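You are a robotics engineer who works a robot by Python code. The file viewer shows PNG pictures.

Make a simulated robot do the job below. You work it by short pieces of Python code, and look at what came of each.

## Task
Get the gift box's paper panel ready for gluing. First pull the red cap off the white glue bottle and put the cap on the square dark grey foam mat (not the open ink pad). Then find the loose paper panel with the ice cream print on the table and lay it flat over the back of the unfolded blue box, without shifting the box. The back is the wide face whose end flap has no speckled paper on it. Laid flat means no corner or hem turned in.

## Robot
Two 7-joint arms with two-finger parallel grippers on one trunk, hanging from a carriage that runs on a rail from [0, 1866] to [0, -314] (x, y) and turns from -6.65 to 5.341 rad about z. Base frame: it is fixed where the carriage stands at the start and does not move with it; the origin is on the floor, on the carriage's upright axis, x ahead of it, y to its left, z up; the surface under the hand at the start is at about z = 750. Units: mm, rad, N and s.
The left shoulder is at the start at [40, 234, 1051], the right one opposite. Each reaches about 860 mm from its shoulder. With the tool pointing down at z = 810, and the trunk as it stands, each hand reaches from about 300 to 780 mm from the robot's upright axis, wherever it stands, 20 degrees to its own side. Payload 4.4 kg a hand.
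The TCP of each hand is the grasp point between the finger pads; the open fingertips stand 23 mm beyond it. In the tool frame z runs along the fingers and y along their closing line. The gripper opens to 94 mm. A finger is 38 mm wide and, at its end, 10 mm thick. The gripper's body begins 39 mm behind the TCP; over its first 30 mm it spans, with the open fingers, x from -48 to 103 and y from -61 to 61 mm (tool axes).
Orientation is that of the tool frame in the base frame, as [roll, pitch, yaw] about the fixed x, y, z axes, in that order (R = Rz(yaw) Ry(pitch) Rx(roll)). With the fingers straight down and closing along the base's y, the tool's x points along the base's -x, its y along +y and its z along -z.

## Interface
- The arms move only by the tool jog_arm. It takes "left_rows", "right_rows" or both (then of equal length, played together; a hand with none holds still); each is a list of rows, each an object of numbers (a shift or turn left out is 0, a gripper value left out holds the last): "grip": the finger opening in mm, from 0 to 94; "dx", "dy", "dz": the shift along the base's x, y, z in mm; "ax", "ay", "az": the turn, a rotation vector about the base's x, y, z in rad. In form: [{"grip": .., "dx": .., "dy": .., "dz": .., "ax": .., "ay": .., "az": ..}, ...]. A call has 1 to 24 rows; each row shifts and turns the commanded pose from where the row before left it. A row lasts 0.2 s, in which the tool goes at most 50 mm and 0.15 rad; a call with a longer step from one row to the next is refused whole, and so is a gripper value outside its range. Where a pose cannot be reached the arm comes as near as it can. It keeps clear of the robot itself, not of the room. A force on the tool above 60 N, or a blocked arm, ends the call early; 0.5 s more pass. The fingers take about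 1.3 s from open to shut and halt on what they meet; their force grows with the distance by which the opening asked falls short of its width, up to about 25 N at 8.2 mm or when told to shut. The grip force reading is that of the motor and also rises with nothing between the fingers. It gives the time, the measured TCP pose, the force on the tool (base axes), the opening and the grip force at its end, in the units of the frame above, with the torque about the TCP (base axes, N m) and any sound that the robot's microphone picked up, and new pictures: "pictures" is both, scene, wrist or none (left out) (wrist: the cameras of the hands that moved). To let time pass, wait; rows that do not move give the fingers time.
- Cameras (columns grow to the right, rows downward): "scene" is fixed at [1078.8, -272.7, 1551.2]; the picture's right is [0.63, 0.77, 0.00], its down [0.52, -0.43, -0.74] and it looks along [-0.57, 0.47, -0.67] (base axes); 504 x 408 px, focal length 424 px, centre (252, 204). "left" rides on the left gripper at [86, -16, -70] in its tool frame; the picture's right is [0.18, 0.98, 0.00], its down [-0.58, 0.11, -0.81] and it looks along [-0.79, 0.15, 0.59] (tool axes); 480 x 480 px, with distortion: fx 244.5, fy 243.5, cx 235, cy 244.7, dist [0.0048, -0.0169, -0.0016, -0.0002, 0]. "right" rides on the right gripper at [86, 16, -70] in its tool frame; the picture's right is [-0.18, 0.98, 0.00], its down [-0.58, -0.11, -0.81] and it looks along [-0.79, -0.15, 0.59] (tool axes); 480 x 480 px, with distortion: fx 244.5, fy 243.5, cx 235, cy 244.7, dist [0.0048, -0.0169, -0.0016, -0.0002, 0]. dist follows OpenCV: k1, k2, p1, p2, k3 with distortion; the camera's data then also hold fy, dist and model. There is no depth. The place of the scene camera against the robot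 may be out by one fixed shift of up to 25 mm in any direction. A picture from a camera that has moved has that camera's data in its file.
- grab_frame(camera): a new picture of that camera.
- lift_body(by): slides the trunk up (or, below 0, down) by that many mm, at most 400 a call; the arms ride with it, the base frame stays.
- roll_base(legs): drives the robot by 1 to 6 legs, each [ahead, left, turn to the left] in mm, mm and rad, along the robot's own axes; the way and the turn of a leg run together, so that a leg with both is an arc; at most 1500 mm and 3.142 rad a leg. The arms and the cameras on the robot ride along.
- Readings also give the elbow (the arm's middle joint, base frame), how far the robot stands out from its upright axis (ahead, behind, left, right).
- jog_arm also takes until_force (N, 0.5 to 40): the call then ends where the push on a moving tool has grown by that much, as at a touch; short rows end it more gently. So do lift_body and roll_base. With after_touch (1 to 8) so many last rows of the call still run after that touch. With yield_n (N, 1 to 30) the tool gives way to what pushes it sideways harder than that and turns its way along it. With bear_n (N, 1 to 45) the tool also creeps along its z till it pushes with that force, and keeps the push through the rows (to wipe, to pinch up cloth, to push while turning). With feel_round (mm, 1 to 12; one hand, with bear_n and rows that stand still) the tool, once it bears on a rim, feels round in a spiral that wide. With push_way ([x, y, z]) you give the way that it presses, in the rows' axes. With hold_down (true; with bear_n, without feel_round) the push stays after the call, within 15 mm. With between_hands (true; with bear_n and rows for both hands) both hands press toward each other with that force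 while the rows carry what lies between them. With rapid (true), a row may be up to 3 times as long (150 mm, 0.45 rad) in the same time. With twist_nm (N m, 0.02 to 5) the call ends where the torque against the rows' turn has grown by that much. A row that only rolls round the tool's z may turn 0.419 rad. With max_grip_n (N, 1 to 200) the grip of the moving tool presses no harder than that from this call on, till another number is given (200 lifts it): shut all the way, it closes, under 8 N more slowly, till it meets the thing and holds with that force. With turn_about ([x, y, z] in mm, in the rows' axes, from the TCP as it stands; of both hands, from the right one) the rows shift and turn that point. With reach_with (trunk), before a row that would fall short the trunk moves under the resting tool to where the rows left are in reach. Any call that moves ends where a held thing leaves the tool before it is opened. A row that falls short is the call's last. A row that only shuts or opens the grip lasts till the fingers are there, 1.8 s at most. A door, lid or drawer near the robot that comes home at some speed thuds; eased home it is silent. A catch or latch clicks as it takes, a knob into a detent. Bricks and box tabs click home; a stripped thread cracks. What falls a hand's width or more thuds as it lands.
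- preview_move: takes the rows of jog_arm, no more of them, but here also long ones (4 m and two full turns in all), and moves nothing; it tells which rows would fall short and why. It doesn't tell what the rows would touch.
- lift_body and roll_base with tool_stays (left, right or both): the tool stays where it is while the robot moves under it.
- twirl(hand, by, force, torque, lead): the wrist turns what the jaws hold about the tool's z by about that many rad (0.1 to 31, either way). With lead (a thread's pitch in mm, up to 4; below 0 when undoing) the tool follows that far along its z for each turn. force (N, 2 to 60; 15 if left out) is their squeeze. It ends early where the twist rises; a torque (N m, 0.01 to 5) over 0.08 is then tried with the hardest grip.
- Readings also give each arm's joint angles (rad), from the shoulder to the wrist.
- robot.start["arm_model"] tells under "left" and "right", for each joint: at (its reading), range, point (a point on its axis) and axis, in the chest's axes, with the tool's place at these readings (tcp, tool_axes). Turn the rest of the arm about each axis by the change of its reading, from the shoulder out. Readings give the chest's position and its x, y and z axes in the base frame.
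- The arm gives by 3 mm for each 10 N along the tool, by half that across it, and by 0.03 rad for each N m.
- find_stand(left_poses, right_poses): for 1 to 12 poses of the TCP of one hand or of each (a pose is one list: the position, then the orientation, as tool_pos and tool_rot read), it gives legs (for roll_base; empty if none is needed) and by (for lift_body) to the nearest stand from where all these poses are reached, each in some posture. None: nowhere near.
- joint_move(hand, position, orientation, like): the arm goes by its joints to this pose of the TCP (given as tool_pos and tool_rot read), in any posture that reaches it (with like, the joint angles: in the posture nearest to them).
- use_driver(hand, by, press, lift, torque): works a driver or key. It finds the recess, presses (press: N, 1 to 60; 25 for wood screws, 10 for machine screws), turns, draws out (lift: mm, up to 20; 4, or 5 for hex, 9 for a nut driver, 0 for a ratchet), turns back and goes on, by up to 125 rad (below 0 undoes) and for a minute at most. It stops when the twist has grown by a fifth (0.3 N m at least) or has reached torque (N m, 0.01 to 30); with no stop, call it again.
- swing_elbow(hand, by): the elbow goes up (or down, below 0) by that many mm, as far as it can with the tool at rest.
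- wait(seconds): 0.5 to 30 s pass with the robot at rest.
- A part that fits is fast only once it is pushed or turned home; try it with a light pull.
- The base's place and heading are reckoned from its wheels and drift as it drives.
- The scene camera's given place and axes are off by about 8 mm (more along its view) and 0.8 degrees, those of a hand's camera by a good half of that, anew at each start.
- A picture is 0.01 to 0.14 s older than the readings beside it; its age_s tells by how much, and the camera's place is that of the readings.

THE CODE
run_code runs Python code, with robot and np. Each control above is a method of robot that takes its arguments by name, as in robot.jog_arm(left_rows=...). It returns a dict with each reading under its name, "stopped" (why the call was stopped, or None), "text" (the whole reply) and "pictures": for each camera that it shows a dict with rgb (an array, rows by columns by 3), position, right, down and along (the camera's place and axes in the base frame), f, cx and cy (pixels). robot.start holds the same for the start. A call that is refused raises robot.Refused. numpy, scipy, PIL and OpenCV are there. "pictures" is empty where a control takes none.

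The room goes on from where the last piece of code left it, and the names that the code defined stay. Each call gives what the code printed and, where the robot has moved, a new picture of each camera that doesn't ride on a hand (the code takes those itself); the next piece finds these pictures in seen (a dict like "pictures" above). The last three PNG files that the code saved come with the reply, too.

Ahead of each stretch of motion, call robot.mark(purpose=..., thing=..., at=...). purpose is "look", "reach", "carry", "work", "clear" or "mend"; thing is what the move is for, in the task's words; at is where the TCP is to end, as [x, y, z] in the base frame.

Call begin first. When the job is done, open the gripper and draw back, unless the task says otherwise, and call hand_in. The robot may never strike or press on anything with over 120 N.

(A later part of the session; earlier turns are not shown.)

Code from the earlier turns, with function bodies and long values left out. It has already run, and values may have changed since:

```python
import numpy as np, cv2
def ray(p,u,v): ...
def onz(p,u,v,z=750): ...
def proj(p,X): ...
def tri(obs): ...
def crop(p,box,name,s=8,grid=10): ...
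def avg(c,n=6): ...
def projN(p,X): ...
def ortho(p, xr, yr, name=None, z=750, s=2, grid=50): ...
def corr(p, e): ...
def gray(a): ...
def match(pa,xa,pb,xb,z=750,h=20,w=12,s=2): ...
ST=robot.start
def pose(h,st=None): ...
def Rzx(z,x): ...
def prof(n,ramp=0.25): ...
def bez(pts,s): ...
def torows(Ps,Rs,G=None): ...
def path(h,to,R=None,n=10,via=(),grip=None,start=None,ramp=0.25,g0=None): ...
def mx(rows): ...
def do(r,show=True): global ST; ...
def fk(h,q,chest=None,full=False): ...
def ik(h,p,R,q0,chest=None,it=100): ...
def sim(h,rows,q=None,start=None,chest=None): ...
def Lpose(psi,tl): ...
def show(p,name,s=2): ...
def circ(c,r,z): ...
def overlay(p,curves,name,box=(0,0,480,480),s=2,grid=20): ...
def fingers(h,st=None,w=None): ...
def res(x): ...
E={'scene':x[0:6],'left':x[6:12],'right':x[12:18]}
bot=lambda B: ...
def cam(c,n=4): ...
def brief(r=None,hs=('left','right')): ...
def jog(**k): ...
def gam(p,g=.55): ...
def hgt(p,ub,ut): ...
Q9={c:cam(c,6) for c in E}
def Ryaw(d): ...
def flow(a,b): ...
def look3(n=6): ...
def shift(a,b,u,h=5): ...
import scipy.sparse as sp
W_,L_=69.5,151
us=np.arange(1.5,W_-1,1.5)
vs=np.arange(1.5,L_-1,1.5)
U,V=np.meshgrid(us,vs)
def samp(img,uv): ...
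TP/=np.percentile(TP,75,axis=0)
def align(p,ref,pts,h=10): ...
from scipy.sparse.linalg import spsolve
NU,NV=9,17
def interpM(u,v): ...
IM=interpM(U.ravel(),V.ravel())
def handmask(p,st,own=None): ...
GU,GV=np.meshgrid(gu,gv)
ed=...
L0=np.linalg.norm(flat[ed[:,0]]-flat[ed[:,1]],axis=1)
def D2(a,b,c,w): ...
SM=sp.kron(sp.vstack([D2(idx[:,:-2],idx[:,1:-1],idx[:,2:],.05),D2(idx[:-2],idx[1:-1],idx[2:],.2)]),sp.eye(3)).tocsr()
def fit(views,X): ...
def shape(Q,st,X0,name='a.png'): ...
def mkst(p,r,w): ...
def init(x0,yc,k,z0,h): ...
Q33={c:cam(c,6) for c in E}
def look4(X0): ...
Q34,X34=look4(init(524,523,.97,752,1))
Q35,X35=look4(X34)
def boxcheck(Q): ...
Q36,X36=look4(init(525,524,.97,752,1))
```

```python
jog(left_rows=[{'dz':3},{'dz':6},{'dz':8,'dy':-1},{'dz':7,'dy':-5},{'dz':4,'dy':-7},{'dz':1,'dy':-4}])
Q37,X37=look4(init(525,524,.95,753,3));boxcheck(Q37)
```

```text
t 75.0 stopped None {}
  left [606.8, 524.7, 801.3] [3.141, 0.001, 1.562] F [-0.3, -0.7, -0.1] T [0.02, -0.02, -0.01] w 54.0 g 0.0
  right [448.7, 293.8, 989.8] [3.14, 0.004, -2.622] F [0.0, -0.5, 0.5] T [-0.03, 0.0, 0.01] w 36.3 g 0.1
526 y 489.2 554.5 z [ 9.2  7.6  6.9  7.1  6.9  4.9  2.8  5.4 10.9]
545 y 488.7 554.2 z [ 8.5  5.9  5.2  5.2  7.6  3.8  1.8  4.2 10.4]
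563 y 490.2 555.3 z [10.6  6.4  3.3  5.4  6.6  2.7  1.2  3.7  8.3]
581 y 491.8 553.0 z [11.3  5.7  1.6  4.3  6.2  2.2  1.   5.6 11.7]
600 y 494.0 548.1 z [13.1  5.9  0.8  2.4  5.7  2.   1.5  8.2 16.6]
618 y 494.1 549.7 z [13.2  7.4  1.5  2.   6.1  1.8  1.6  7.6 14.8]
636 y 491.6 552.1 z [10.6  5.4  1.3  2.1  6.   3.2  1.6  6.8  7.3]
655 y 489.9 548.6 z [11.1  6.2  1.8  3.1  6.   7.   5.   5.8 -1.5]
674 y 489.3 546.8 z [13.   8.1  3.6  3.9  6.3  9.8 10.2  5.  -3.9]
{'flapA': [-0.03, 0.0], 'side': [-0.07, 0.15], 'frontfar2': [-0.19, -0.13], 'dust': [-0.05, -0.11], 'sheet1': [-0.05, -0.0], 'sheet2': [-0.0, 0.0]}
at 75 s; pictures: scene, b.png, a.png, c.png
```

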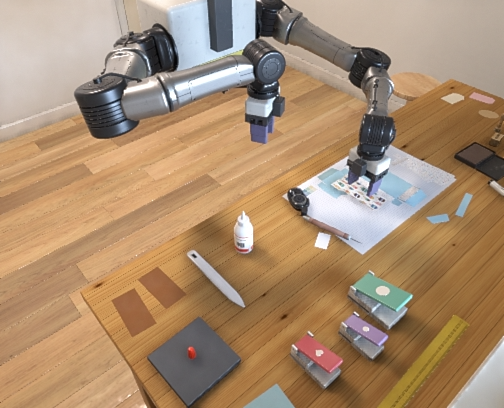

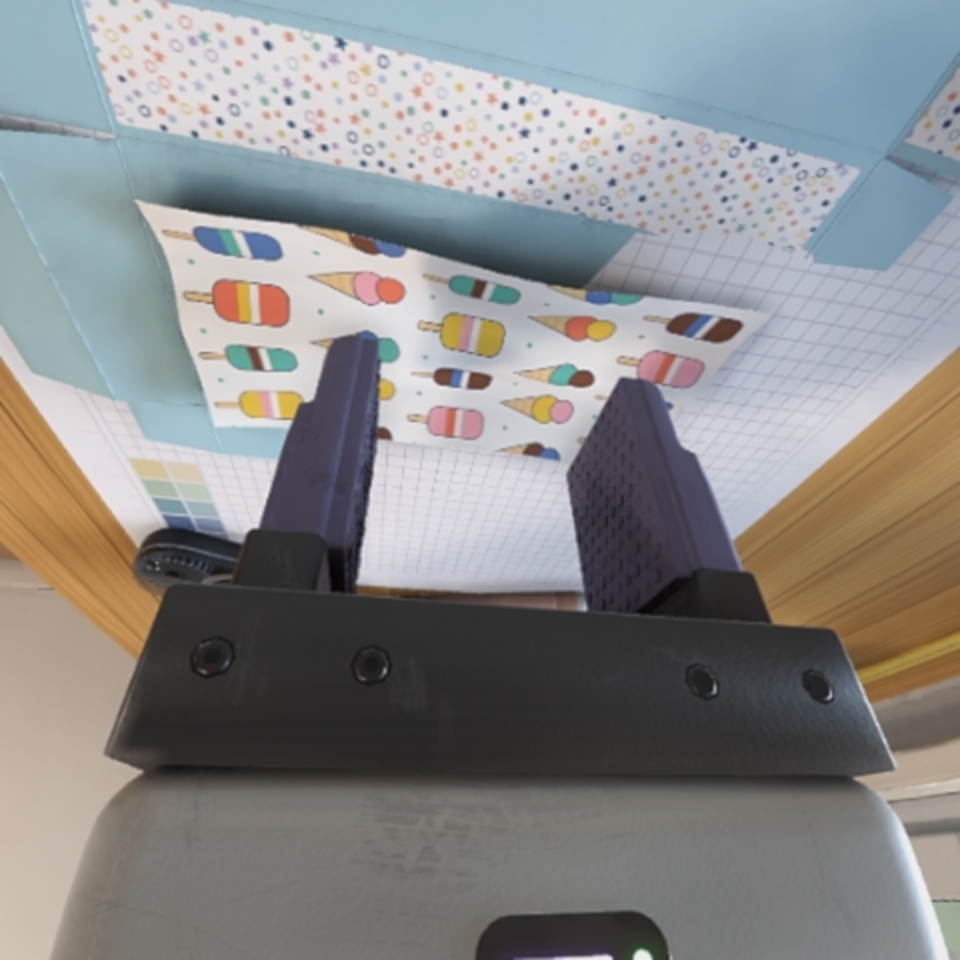

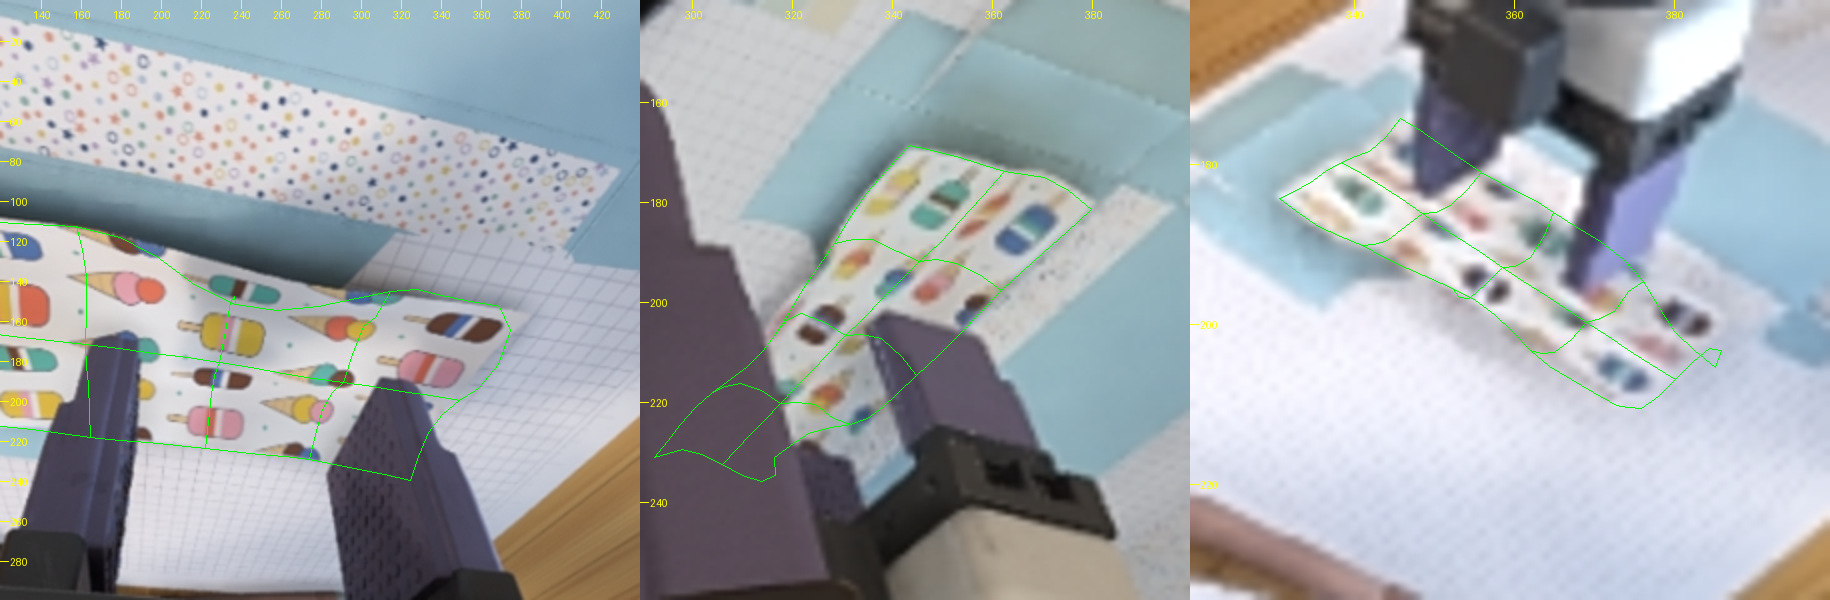

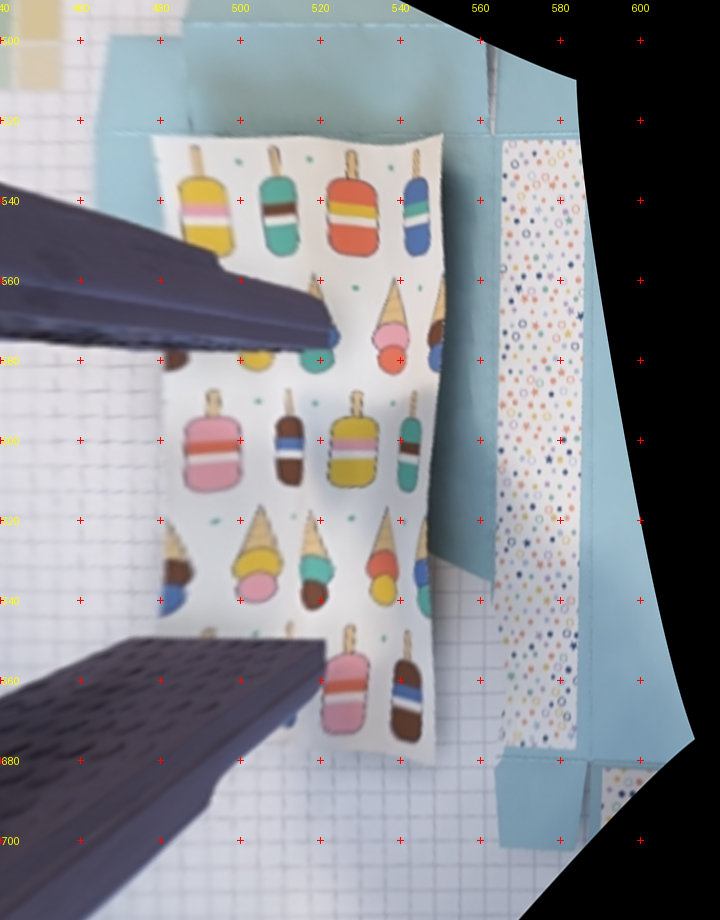

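```python
inner=np.minimum(np.minimum(U,W_-U),np.minimum(V,L_-V)).ravel()
def fit(views,X,wi=.12):
    X=X.copy()
    for sg in(1.8,1.2,.8,.6):
        T=cv2.GaussianBlur(TP.reshape(len(vs),len(us),3),(0,0),sg/1.5).reshape(-1,3)
        ims=[cv2.GaussianBlur(p['rgb'].astype(float),(0,0),max(.3,sg*k*.8)) for p,m,k,w in views]
        for it in range(8):
            Y=IM@X;Js=[];rs=[]
            for (p,m,k,w),I in zip(views,ims):
                uv=projN(p,Y);H,Wd=m.shape
                ok=(inner>sg*1.5+1)&(uv[:,0]>2)&(uv[:,0]<Wd-3)&(uv[:,1]>2)&(uv[:,1]<H-3);ok[ok]&=m[uv[ok,1].round().astype(int),uv[ok,0].round().astype(int)]==0
                if ok.sum()<100:continue
                c=samp(I,uv[ok]);t=T[ok]
                if k<.5:t=cv2.GaussianBlur(T.reshape(len(vs),len(us),3),(0,0),1.1).reshape(-1,3)[ok]
                A=np.c_[t,np.ones(len(t))];pred=A@np.linalg.lstsq(A,c,rcond=None)[0];sc=pred.std()*4
                def lp(a):
                    z=np.zeros((len(ok),3));z[ok]=a;return cv2.GaussianBlur(z.reshape(len(vs),len(us),3),(0,0),6).reshape(-1,3)[ok]
                pred=pred*lp(c)/lp(pred)
                r=(c-pred)/sc;Pm=np.eye(3)-.6/3
                G=np.stack([(samp(I,projN(p,Y[ok]+e*.3))-samp(I,projN(p,Y[ok]-e*.3)))/.6/sc for e in np.eye(3)],2)
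                r=r@Pm;G=np.einsum('ab,nbk->nak',Pm,G);ww=w/np.sqrt(1+(r**2).sum(1)/.15**2)
                K=sp.kron(IM[ok],sp.eye(3));n=ok.sum()
                Js.append(sp.bsr_matrix((G*ww[:,None,None],np.arange(n),np.arange(n+1)))@K);rs.append((r*ww[:,None]).ravel())
            d=X[ed[:,0]]-X[ed[:,1]];l=np.linalg.norm(d,axis=1);d/=l[:,None];n=len(ed);r_=np.repeat(np.arange(n),3)
            Js.append(wi*sp.csr_matrix((np.r_[d.ravel(),-d.ravel()],(np.r_[r_,r_],np.r_[(ed[:,:1]*3+np.arange(3)).ravel(),(ed[:,1:]*3+np.arange(3)).ravel()])),shape=(n,X.size)));rs.append(wi*(l-L0))
            Js.append(SM*1.5);rs.append(1.5*SM@X.ravel())
            J=sp.vstack(Js).tocsr();r=np.concatenate(rs)
            X-=spsolve((J.T@J+.02*sp.eye(X.size)).tocsc(),J.T@r).reshape(-1,3)
    return X
def initW(x0,yc,k,ha,hl,hr,z0=751.5):return np.c_[x0+GV.ravel(),yc+(GU.ravel()-W_/2)*k,z0+np.interp(GU.ravel(),np.linspace(0,W_,5),[hl,0,ha,0,hr])]
def area(X):
    G=X.reshape(NV,NU,3);b=np.r_[G[0],G[1:,-1],G[-1,-2::-1],G[-2:0:-1,0]][:,:2].astype(np.float32)
    return round(cv2.contourArea(b)/W_/L_,3),round(cv2.contourArea(cv2.convexHull(b))/W_/L_,3)
X33=shape(Q33,mkst([604.9,506.8,792.6],[-3.141,-.001,1.559],54),initW(524,521.5,.88,9,5,5),'c.png');print(area(X33))
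X35=shape(Q35,mkst([603.3,536.3,795.9],[3.141,.001,1.562],54),initW(523,523,.9,4,7,11),'b.png');print(area(X35))
X37=shape(Q37,ST,initW(525.5,523,.92,4,9,9));print(area(X37))
```

```text
524 y 488.3 551.9 z [ 6.1  7.5  8.8 10.8 11.6  8.9  4.8  1.7  0.8]
544 y 489.4 551.8 z [ 5.2  4.8  6.5  8.3 11.   7.   3.8  2.8  4.3]
563 y 490.9 551.8 z [5.3 4.  4.5 7.1 9.1 5.  2.7 3.9 6.5]
581 y 491.4 551.6 z [6.  3.9 3.4 6.6 8.7 4.1 1.5 3.9 7.5]
599 y 491.8 551.4 z [7.  3.8 2.6 6.2 9.4 4.1 1.5 3.9 7.9]
617 y 492.1 551.5 z [ 7.3  3.9  2.4  6.2 10.1  5.2  2.3  4.4  8.1]
636 y 491.8 552.4 z [ 7.3  4.6  3.3  6.7 10.6  7.   3.8  5.3  8. ]
654 y 490.5 553.8 z [ 7.7  5.4  4.2  7.4 10.9  8.9  6.3  6.8  7.7]
672 y 488.6 554.9 z [ 7.9  6.   5.1  7.4 10.6 10.7  8.9  8.6  7.9]
(0.861, 0.914)
524 y 489.8 556.0 z [ 3.7  4.6  4.5  5.1  5.6  4.   2.7  5.4 10.6]
543 y 490.1 555.0 z [ 4.9  3.5  2.9  4.4  6.3  3.2  1.5  5.5 11.6]
561 y 491.4 554.2 z [ 7.   3.9  2.1  4.2  6.1  2.9  1.4  5.9 11.7]
579 y 492.3 553.5 z [ 8.1  4.   0.9  3.   5.1  2.1  1.1  6.1 12. ]
597 y 492.3 552.8 z [ 8.7  4.3  0.3  2.2  4.4  1.8  1.5  6.3 12.2]
616 y 492.2 551.7 z [ 9.   4.3  0.5  2.3  5.1  2.2  2.1  7.1 13. ]
634 y 491.0 551.9 z [ 8.8  4.2  1.   2.3  5.3  3.2  3.8  8.2 13.4]
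652 y 489.6 553.3 z [ 9.3  5.4  2.3  3.1  5.2  5.8  6.7  9.8 13.3]
671 y 488.2 554.3 z [10.2  6.9  3.7  3.7  5.4  7.7 10.  12.2 13.5]
(0.869, 0.921)
526 y 488.2 554.1 z [8.  8.1 7.6 7.6 7.3 5.3 3.6 5.2 9.7]
545 y 489.1 554.5 z [8.6 6.2 5.1 5.7 7.1 3.6 2.2 3.9 9. ]
563 y 490.8 555.1 z [9.9 6.1 3.4 4.9 5.9 2.8 1.4 3.9 8.1]
581 y 491.5 554.4 z [9.9 5.7 2.1 3.9 5.3 2.5 1.5 5.2 9.7]
600 y 490.5 553.5 z [ 9.1  5.1  1.3  2.8  5.1  2.5  2.1  6.4 11.2]
618 y 489.4 552.4 z [ 8.   3.8  1.3  2.6  5.2  2.4  2.4  6.6 11.8]
637 y 488.9 552.5 z [ 7.7  3.6  1.5  2.7  5.3  3.1  3.2  6.8 11.6]
655 y 488.9 554.0 z [ 9.2  5.7  2.7  3.2  4.8  4.6  4.9  8.  10.9]
674 y 488.9 555.4 z [11.5  8.1  4.4  3.6  4.4  6.   7.8  9.8 10.5]
(0.896, 0.93)
at 75 s; pictures: c.png, b.png, a.png
```

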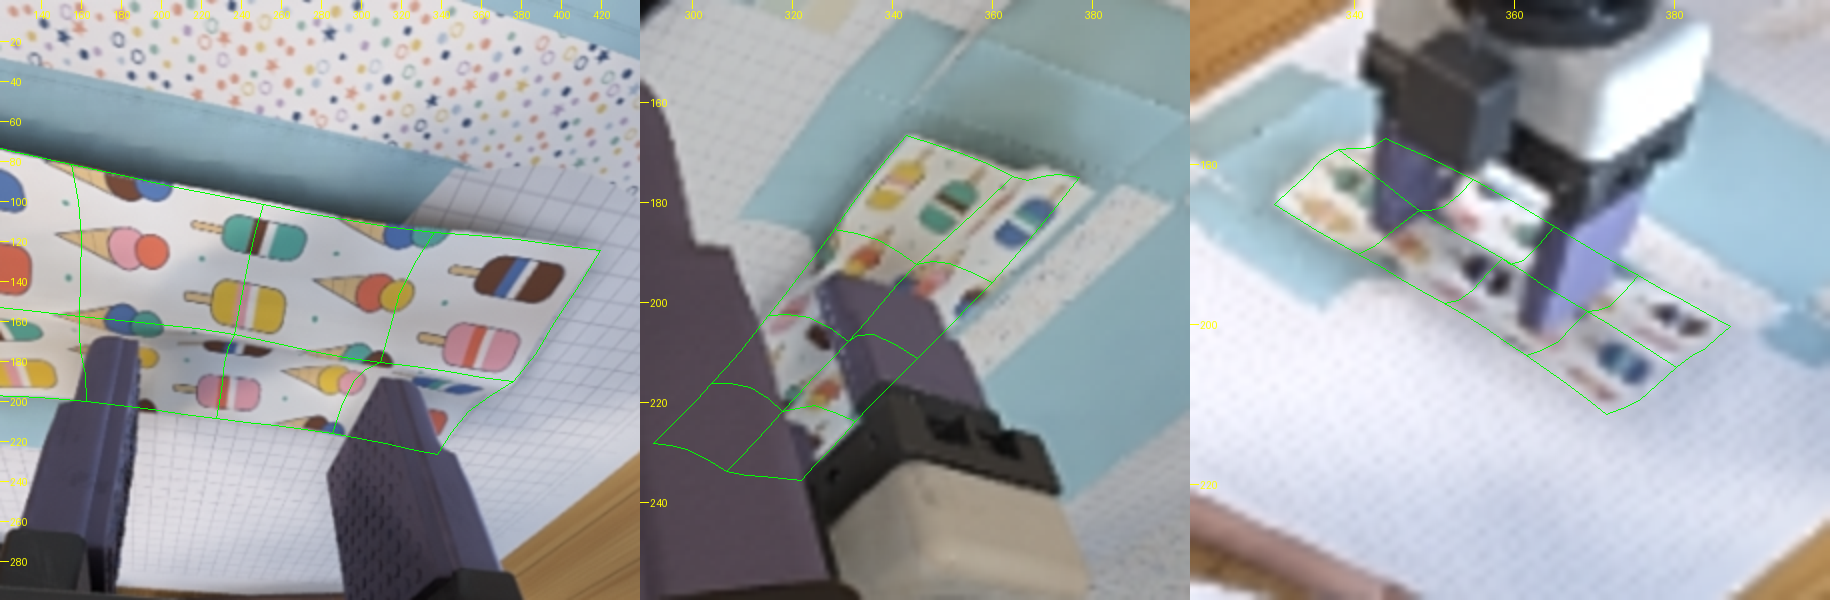

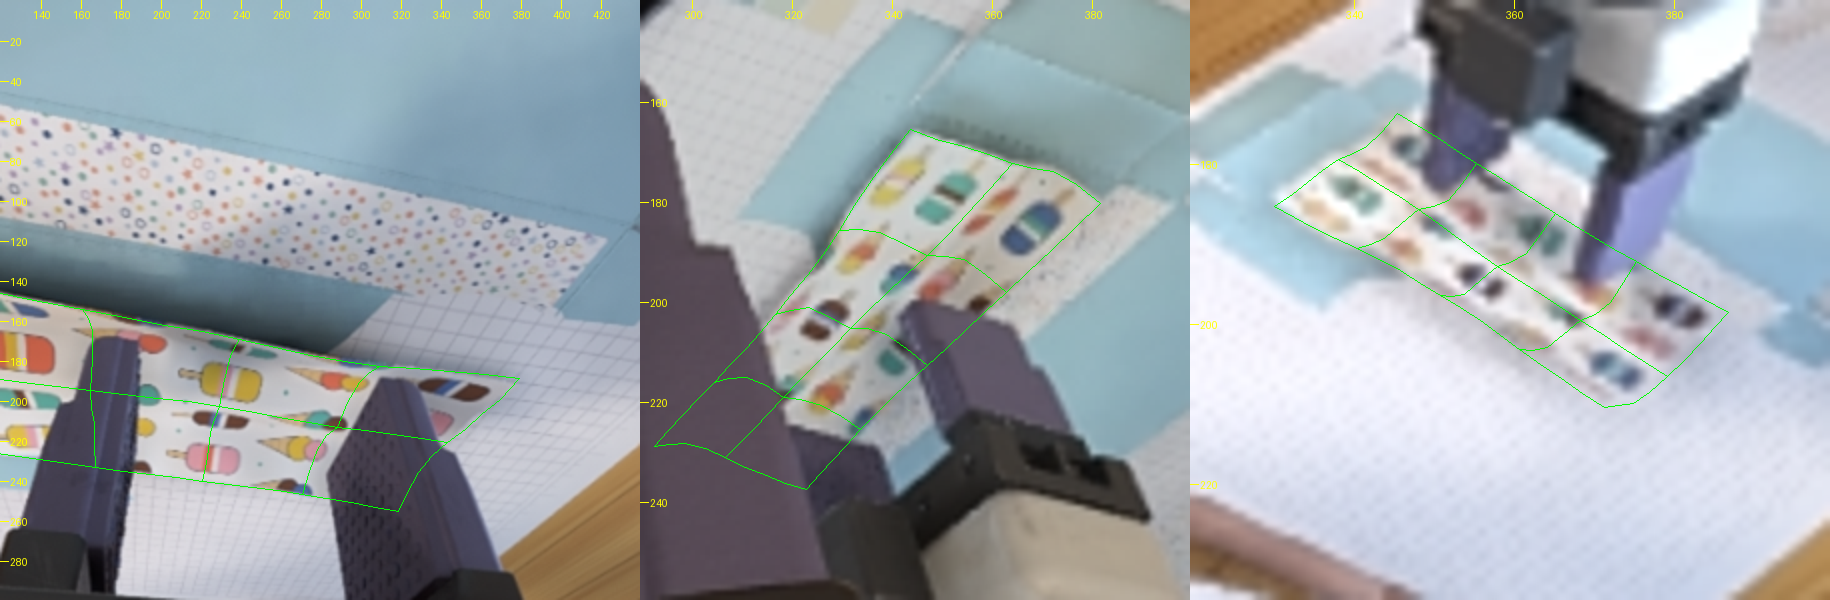

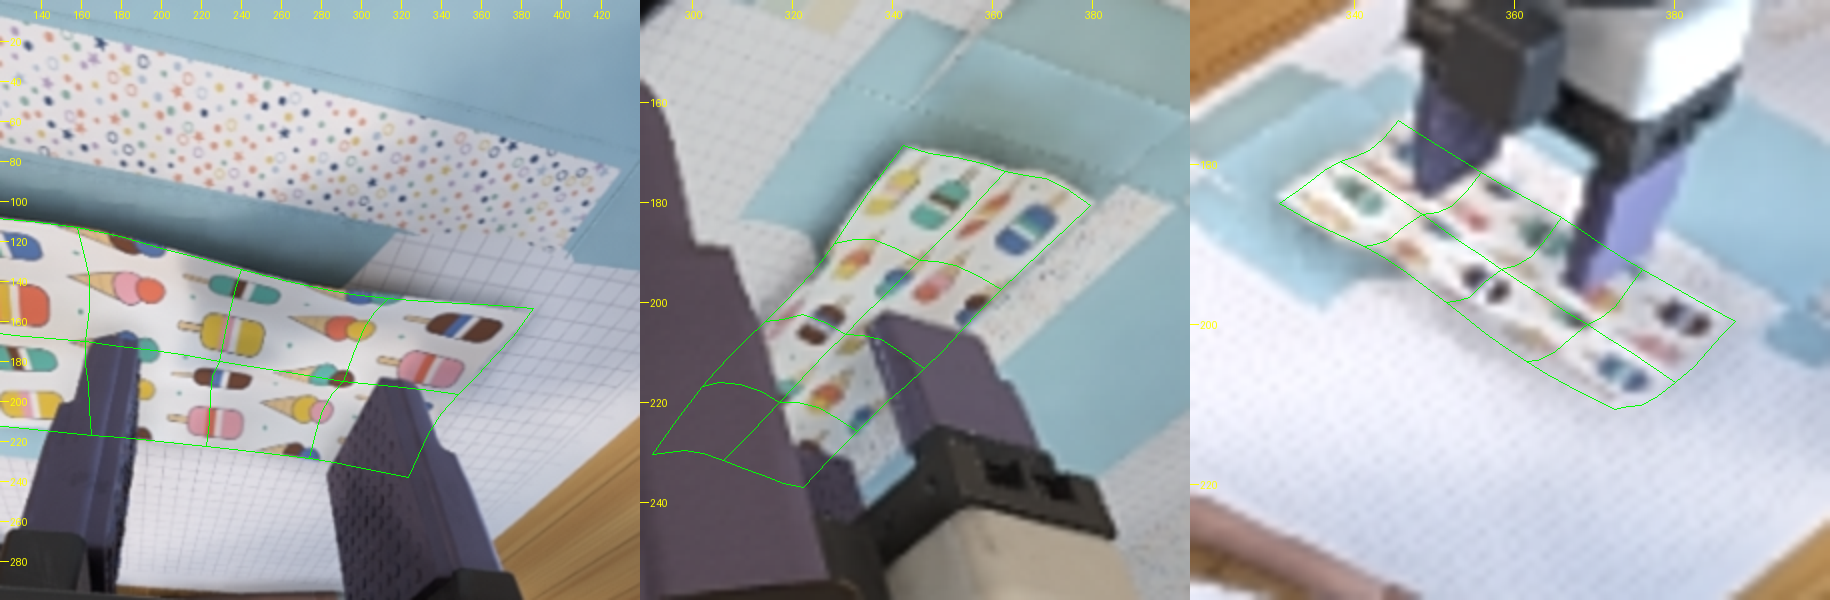

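```python
robot.mark(purpose='work',thing='paper panel with the ice cream print',at=[626,542,775])
rl=[{'dx':3,'dy':2,'dz':-.5,'grip':40},{'dx':6,'dy':4,'dz':-1.5},{'dx':6,'dy':4,'dz':-2.5},{'dx':3,'dy':2,'dz':-4},{'dx':1,'dy':1,'dz':-4.5},{'dz':-4,'dy':1},{'dz':-3,'dy':1.7},{'dz':-2.5,'dy':1.3},{'dz':-2,'dy':.8},{'dz':-1.7,'dy':.2},{'dz':-1.3},{'dz':-.8}]
jog(left_rows=rl,until_force=6)
Q38={c:cam(c,4) for c in E}
do(robot.wait(seconds=1),False);brief(hs=['left'])
do(robot.wait(seconds=5),False);brief(hs=['left'])
Q39,X39=look4(initW(526,524,.96,1,10,0));boxcheck(Q39)
f=flow(Q38['left']['rgb'],Q39['left']['rgb']);print(np.percentile(np.linalg.norm(f[170:285,60:300],axis=2),[50,90,99]))
```

```text
t 77.9 stopped None {}
  left [626.5, 542.8, 775.5] [-3.139, 0.002, 1.563] F [-0.6, -0.6, 3.2] T [-0.05, 0.02, -0.03] w 38.8 g 0.1
  right [448.8, 293.9, 989.8] [3.14, 0.004, -2.622] F [-0.1, -0.1, -0.2] T [-0.01, 0.02, 0.02] w 36.3 g 0.0
t 79.1 stopped None {'left_mean force': [-0.64, -0.15, 3.06], 'right_mean force': [0.35, -0.15, 0.09]}
  left [626.5, 542.7, 775.5] [-3.139, 0.002, 1.563] F [-1.4, -1.1, 3.1] T [-0.03, 0.04, -0.02] w 38.8 g 0.1
t 84.1 stopped None {'left_mean force': [-0.54, -0.09, 3.36], 'right_mean force': [-0.11, 0.09, -0.04]}
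  left [626.5, 542.7, 775.6] [-3.139, 0.002, 1.563] F [-1.1, -0.7, 4.2] T [-0.05, 0.04, 0.0] w 38.8 g 0.1
525 y 493.2 552.3 z [19.2 13.8  7.5  0.9  3.3  6.   7.5  5.9  0.1]
545 y 493.6 551.6 z [14.5  8.9  4.3  0.9  3.7  4.3  2.3  3.6 -1.8]
564 y 496.5 554.2 z [14.5  9.5  4.9  2.2  3.3  3.3  0.2  1.7 -2.8]
583 y 498.1 557.0 z [15.6  9.8  3.6 -0.1  1.2  1.6 -0.1 -0.2 -2.9]
601 y 496.8 558.1 z [15.2 10.   3.3 -1.3  0.1  1.4 -0.3 -1.6 -2.4]
619 y 496.1 557.6 z [15.1  8.4  2.8 -0.9  1.3  2.2 -1.7 -1.3 -0.9]
637 y 495.5 557.2 z [15.3  8.7  3.3 -0.1  1.5  1.2 -1.9 -0.9  0.4]
656 y 494.2 557.7 z [16.3 11.3  4.5 -0.3  0.   0.3 -0.2  0.1  1.5]
673 y 493.5 558.5 z [18.4 13.6  6.1  0.5 -0.7  0.3  1.4  1.6  2.5]
{'flapA': [-0.0, 0.05], 'side': [0.03, 0.2], 'frontfar2': [-0.02, -0.12], 'dust': [0.0, -0.07], 'sheet1': [-0.02, 0.01], 'sheet2': [0.0, -0.01]}
[0.0427 0.1163 0.3711]
at 84 s; pictures: scene, b.png, a.png, c.png
```

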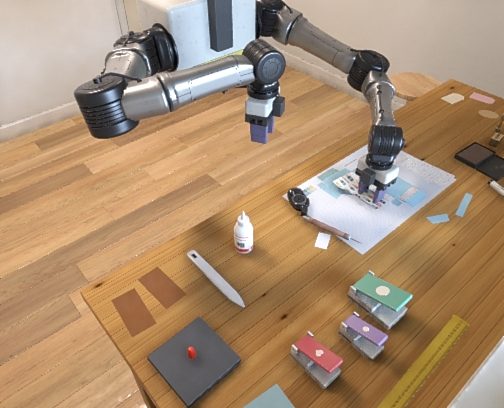

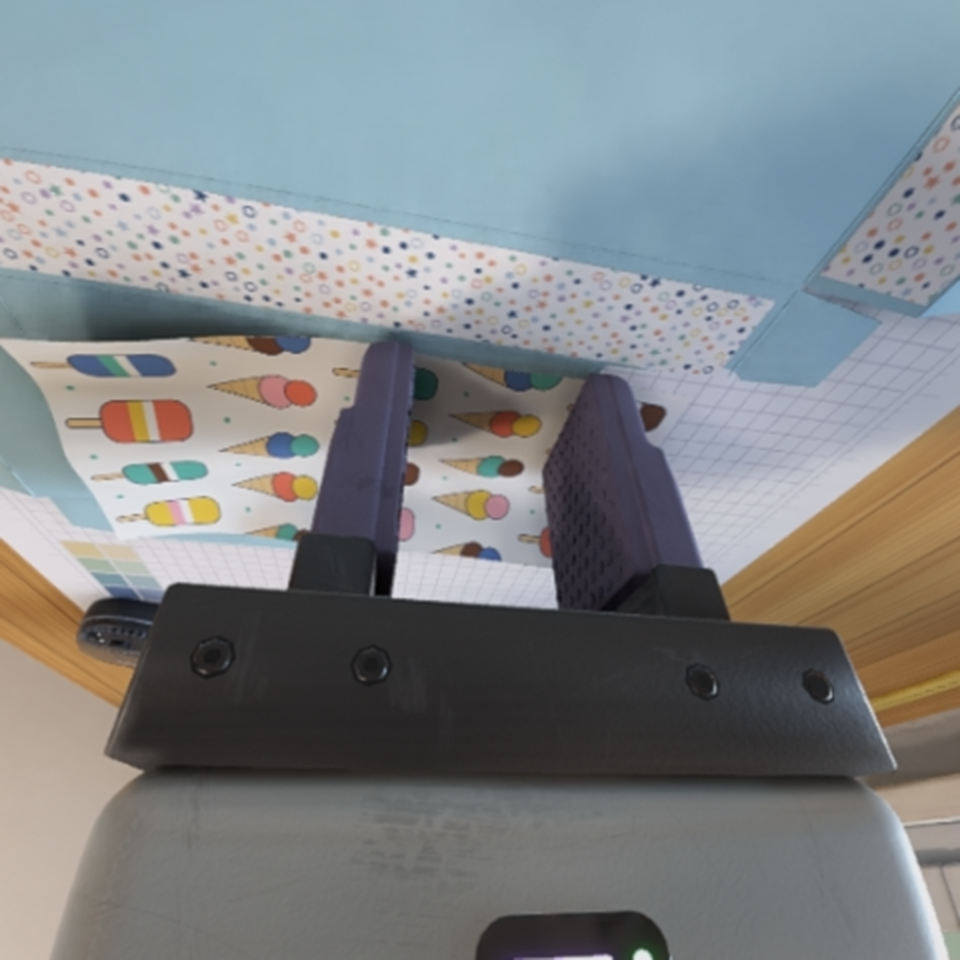

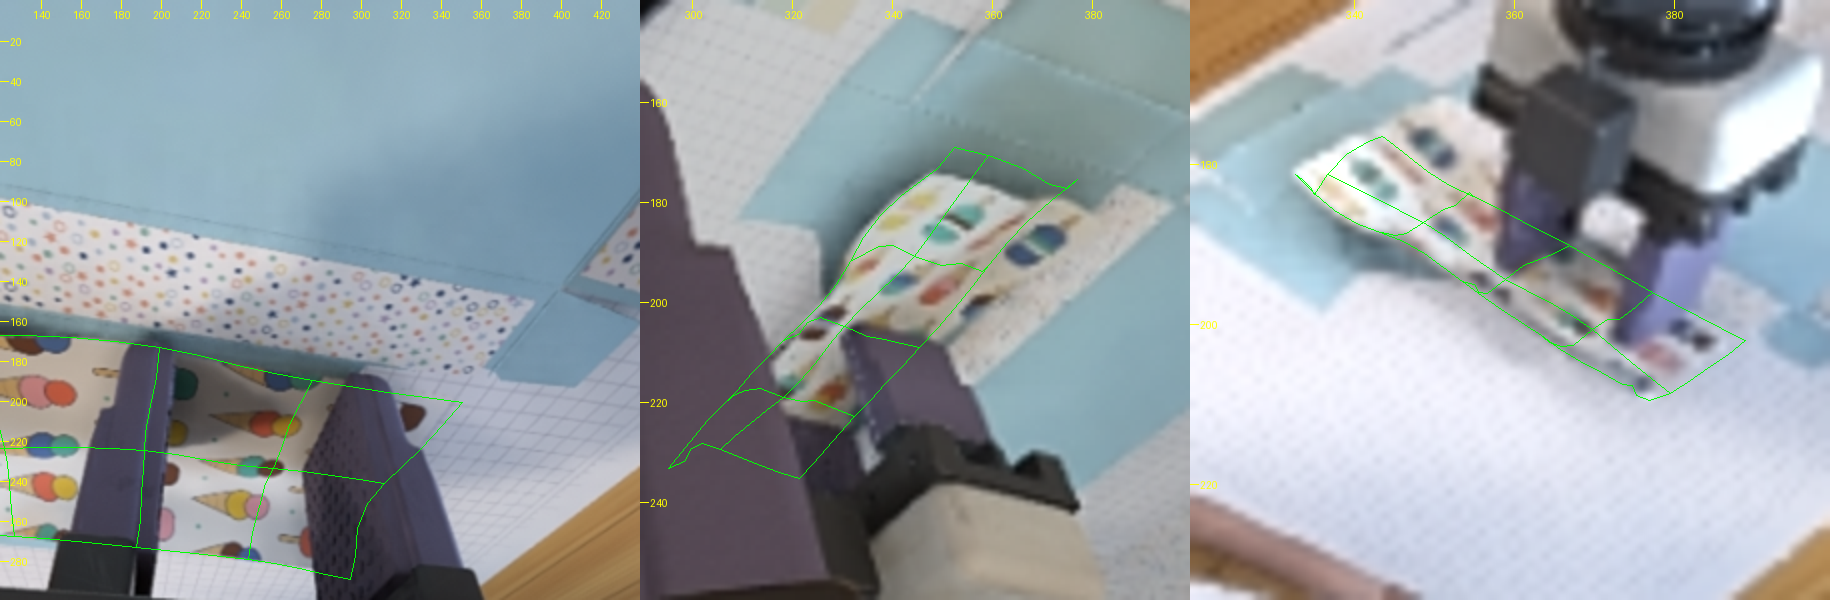

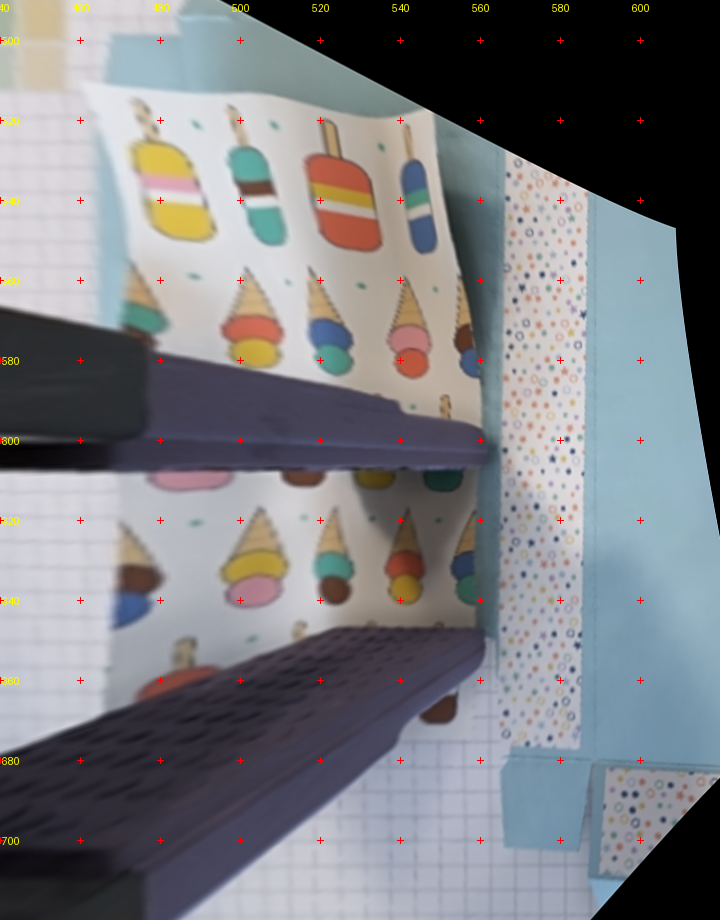

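```python
jog(left_rows=[{'dz':3},{'dz':6},{'dz':8,'dy':-1},{'dz':7,'dy':-5,'dx':-3},{'dz':4,'dy':-8,'dx':-7},{'dz':1,'dy':-5,'dx':-5}])
Q40,X40=look4(X37+[0,2,0]);boxcheck(Q40);print(area(X40))
```

```text
t 85.7 stopped None {}
  left [611.1, 523.4, 802.4] [-3.141, 0.0, 1.563] F [-0.7, -0.2, -0.3] T [0.02, 0.03, 0.01] w 38.8 g 0.0
  right [448.6, 293.9, 989.8] [3.14, 0.004, -2.622] F [-0.5, 0.8, 0.5] T [-0.03, 0.0, 0.0] w 36.3 g 0.0
527 y 491.5 558.7 z [9.1 8.6 7.8 7.5 7.  4.7 3.4 5.5 9.7]
546 y 492.9 558.5 z [9.5 5.8 4.9 5.4 6.6 3.  1.8 4.1 9.3]
565 y 494.9 558.6 z [11.   5.9  3.   4.1  4.9  2.   0.9  3.7  8.3]
583 y 495.7 557.6 z [11.4  6.1  1.7  2.8  3.7  1.8  0.8  4.9  9.8]
601 y 494.9 556.5 z [10.3  5.1  0.7  1.3  3.2  1.7  1.7  6.3 11.8]
619 y 493.1 555.7 z [ 8.2  3.6  1.1  1.5  3.5  1.8  2.2  7.  13. ]
637 y 491.4 556.1 z [ 6.1  2.6  1.   2.3  4.1  2.3  3.   7.6 13. ]
656 y 490.5 557.5 z [ 4.3  2.5  1.5  3.   4.4  4.3  5.3  9.1 12.2]
674 y 490.0 558.5 z [ 2.8  2.5  2.1  3.2  5.   6.6  8.5 11.2 12. ]
{'flapA': [0.01, -0.02], 'side': [-0.05, 0.18], 'frontfar2': [-0.16, -0.14], 'dust': [-0.03, -0.06], 'sheet1': [-0.05, -0.01], 'sheet2': [-0.01, -0.01]}
(0.901, 0.951)
at 86 s; pictures: scene, b.png, a.png, c.png
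```

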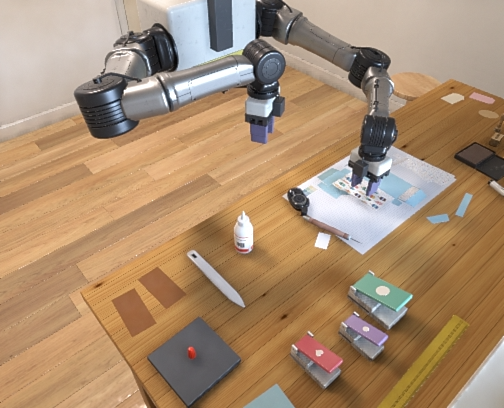

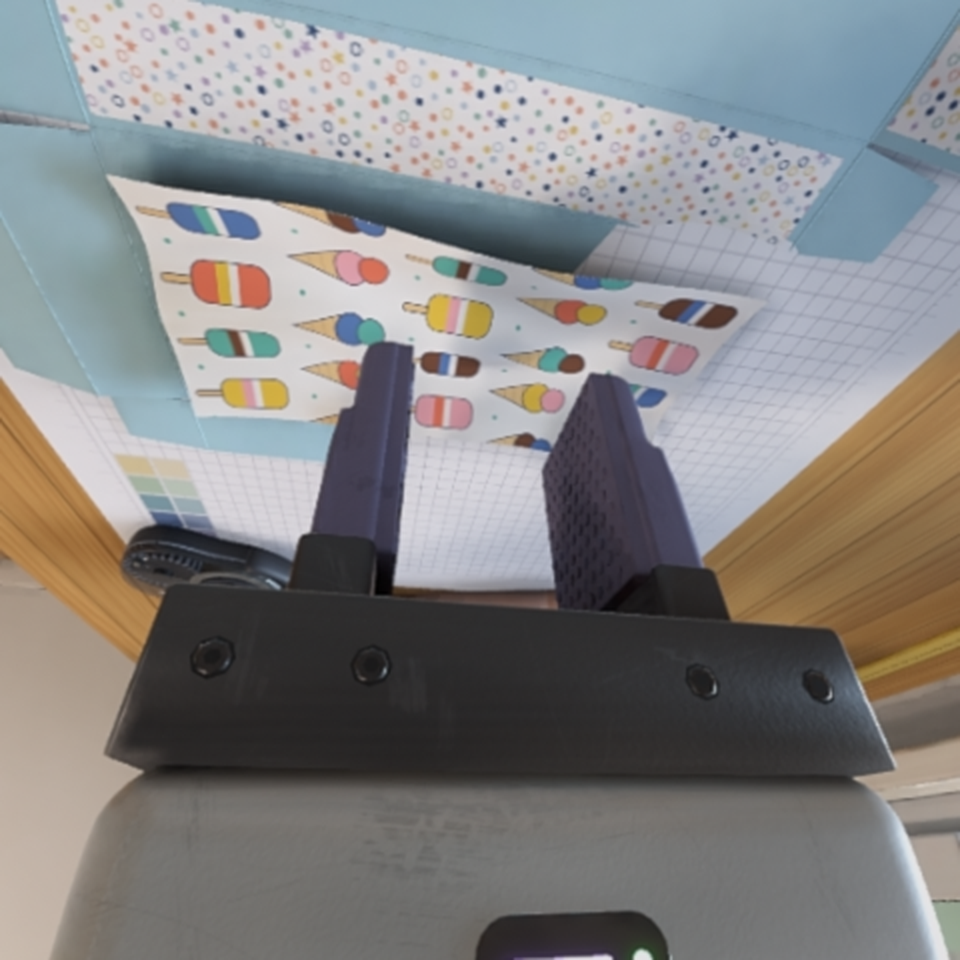

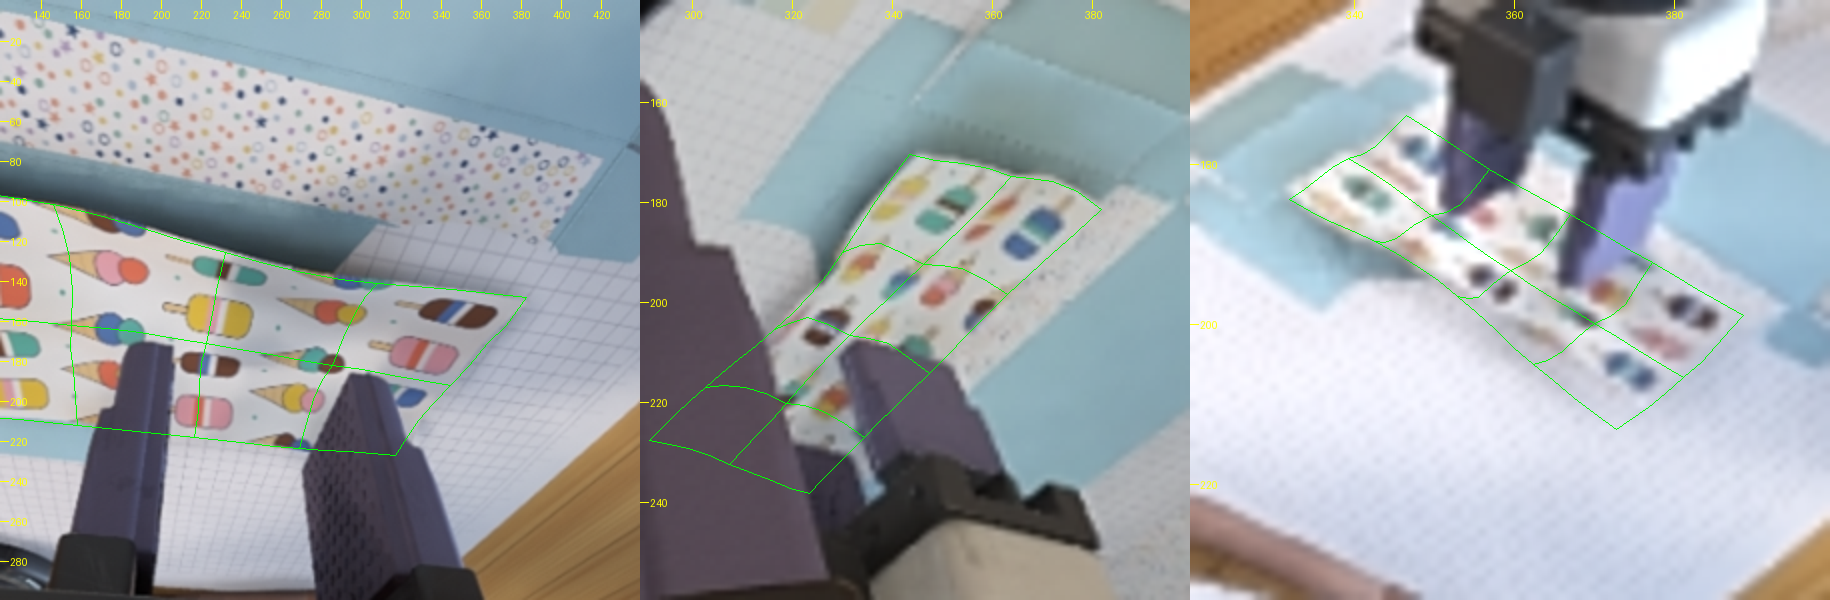

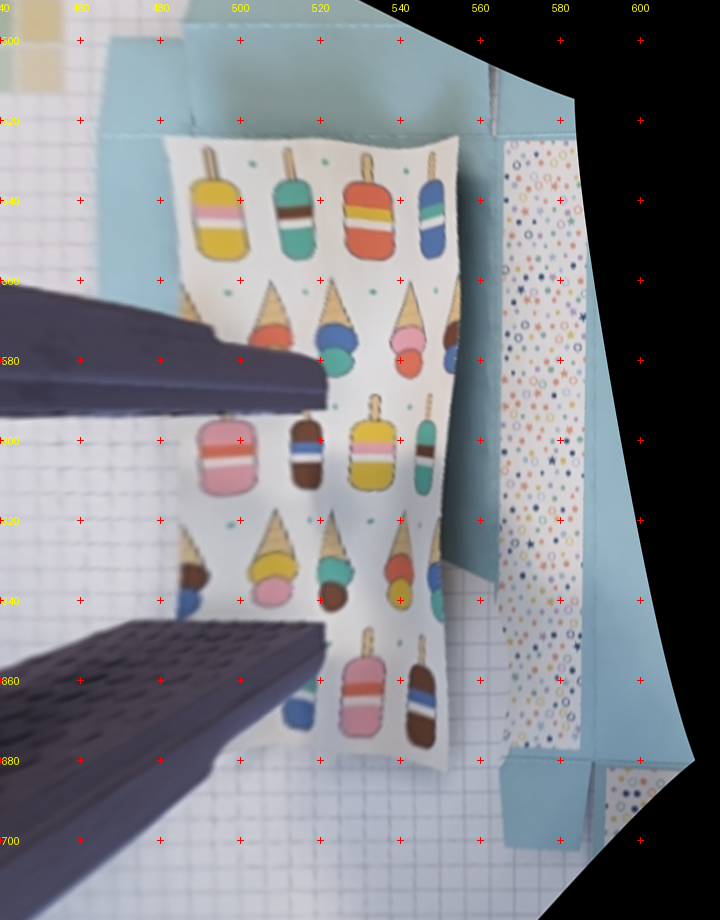

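```python
robot.mark(purpose='work',thing='paper panel with the ice cream print',at=[608,524,775])
rl=path('left',[608,524,794],Ryaw(-0.7),13,via=[(609,524,803)],grip=52,ramp=.15)
print(mx(rl),robot.preview_move(left_rows=rl+[{'dz':-20}])['text'])
jog(left_rows=rl)
Q41,X41=look4(X40+[0,-1,0]);print(area(X41))
```

```text
(np.float64(0.9), np.float64(0.142)) every row is in reach
t 88.8 stopped None {}
  left [609.0, 524.1, 793.5] [3.141, -0.002, 3.131] F [0.1, -0.4, -0.4] T [0.04, 0.01, 0.0] w 52.2 g 0.0
  right [448.7, 293.9, 989.8] [3.14, 0.004, -2.622] F [-0.1, 0.8, -0.2] T [0.01, -0.03, -0.03] w 36.3 g 0.0
526 y 490.6 557.6 z [10.1 10.4  9.7  8.9  8.6  7.4  6.1  5.8  7.5]
545 y 491.0 556.8 z [11.2  8.8  7.5  7.8  8.9  7.1  6.   7.   9.6]
563 y 492.9 555.3 z [13.1  8.4  5.7  6.7  8.1  6.5  5.8  7.9 10.6]
580 y 494.0 554.4 z [13.3  8.3  4.5  5.7  7.2  5.9  5.7  8.3 11.8]
597 y 493.1 554.2 z [11.4  6.9  3.3  4.3  6.2  4.8  5.4  8.5 13.1]
616 y 492.1 553.9 z [ 9.2  5.1  2.4  3.6  5.6  4.3  5.   8.7 13.7]
636 y 491.5 554.2 z [ 8.2  4.2  1.8  3.3  5.3  4.2  4.5  8.9 13.8]
654 y 490.9 555.0 z [ 8.8  5.8  2.5  3.   5.4  5.3  6.5  9.3 13.3]
673 y 490.3 556.5 z [10.1  7.   3.6  3.4  5.4  6.9  9.1 10.5 12.5]
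(0.886, 0.936)
at 89 s; pictures: scene, b.png, a.png, c.png
```

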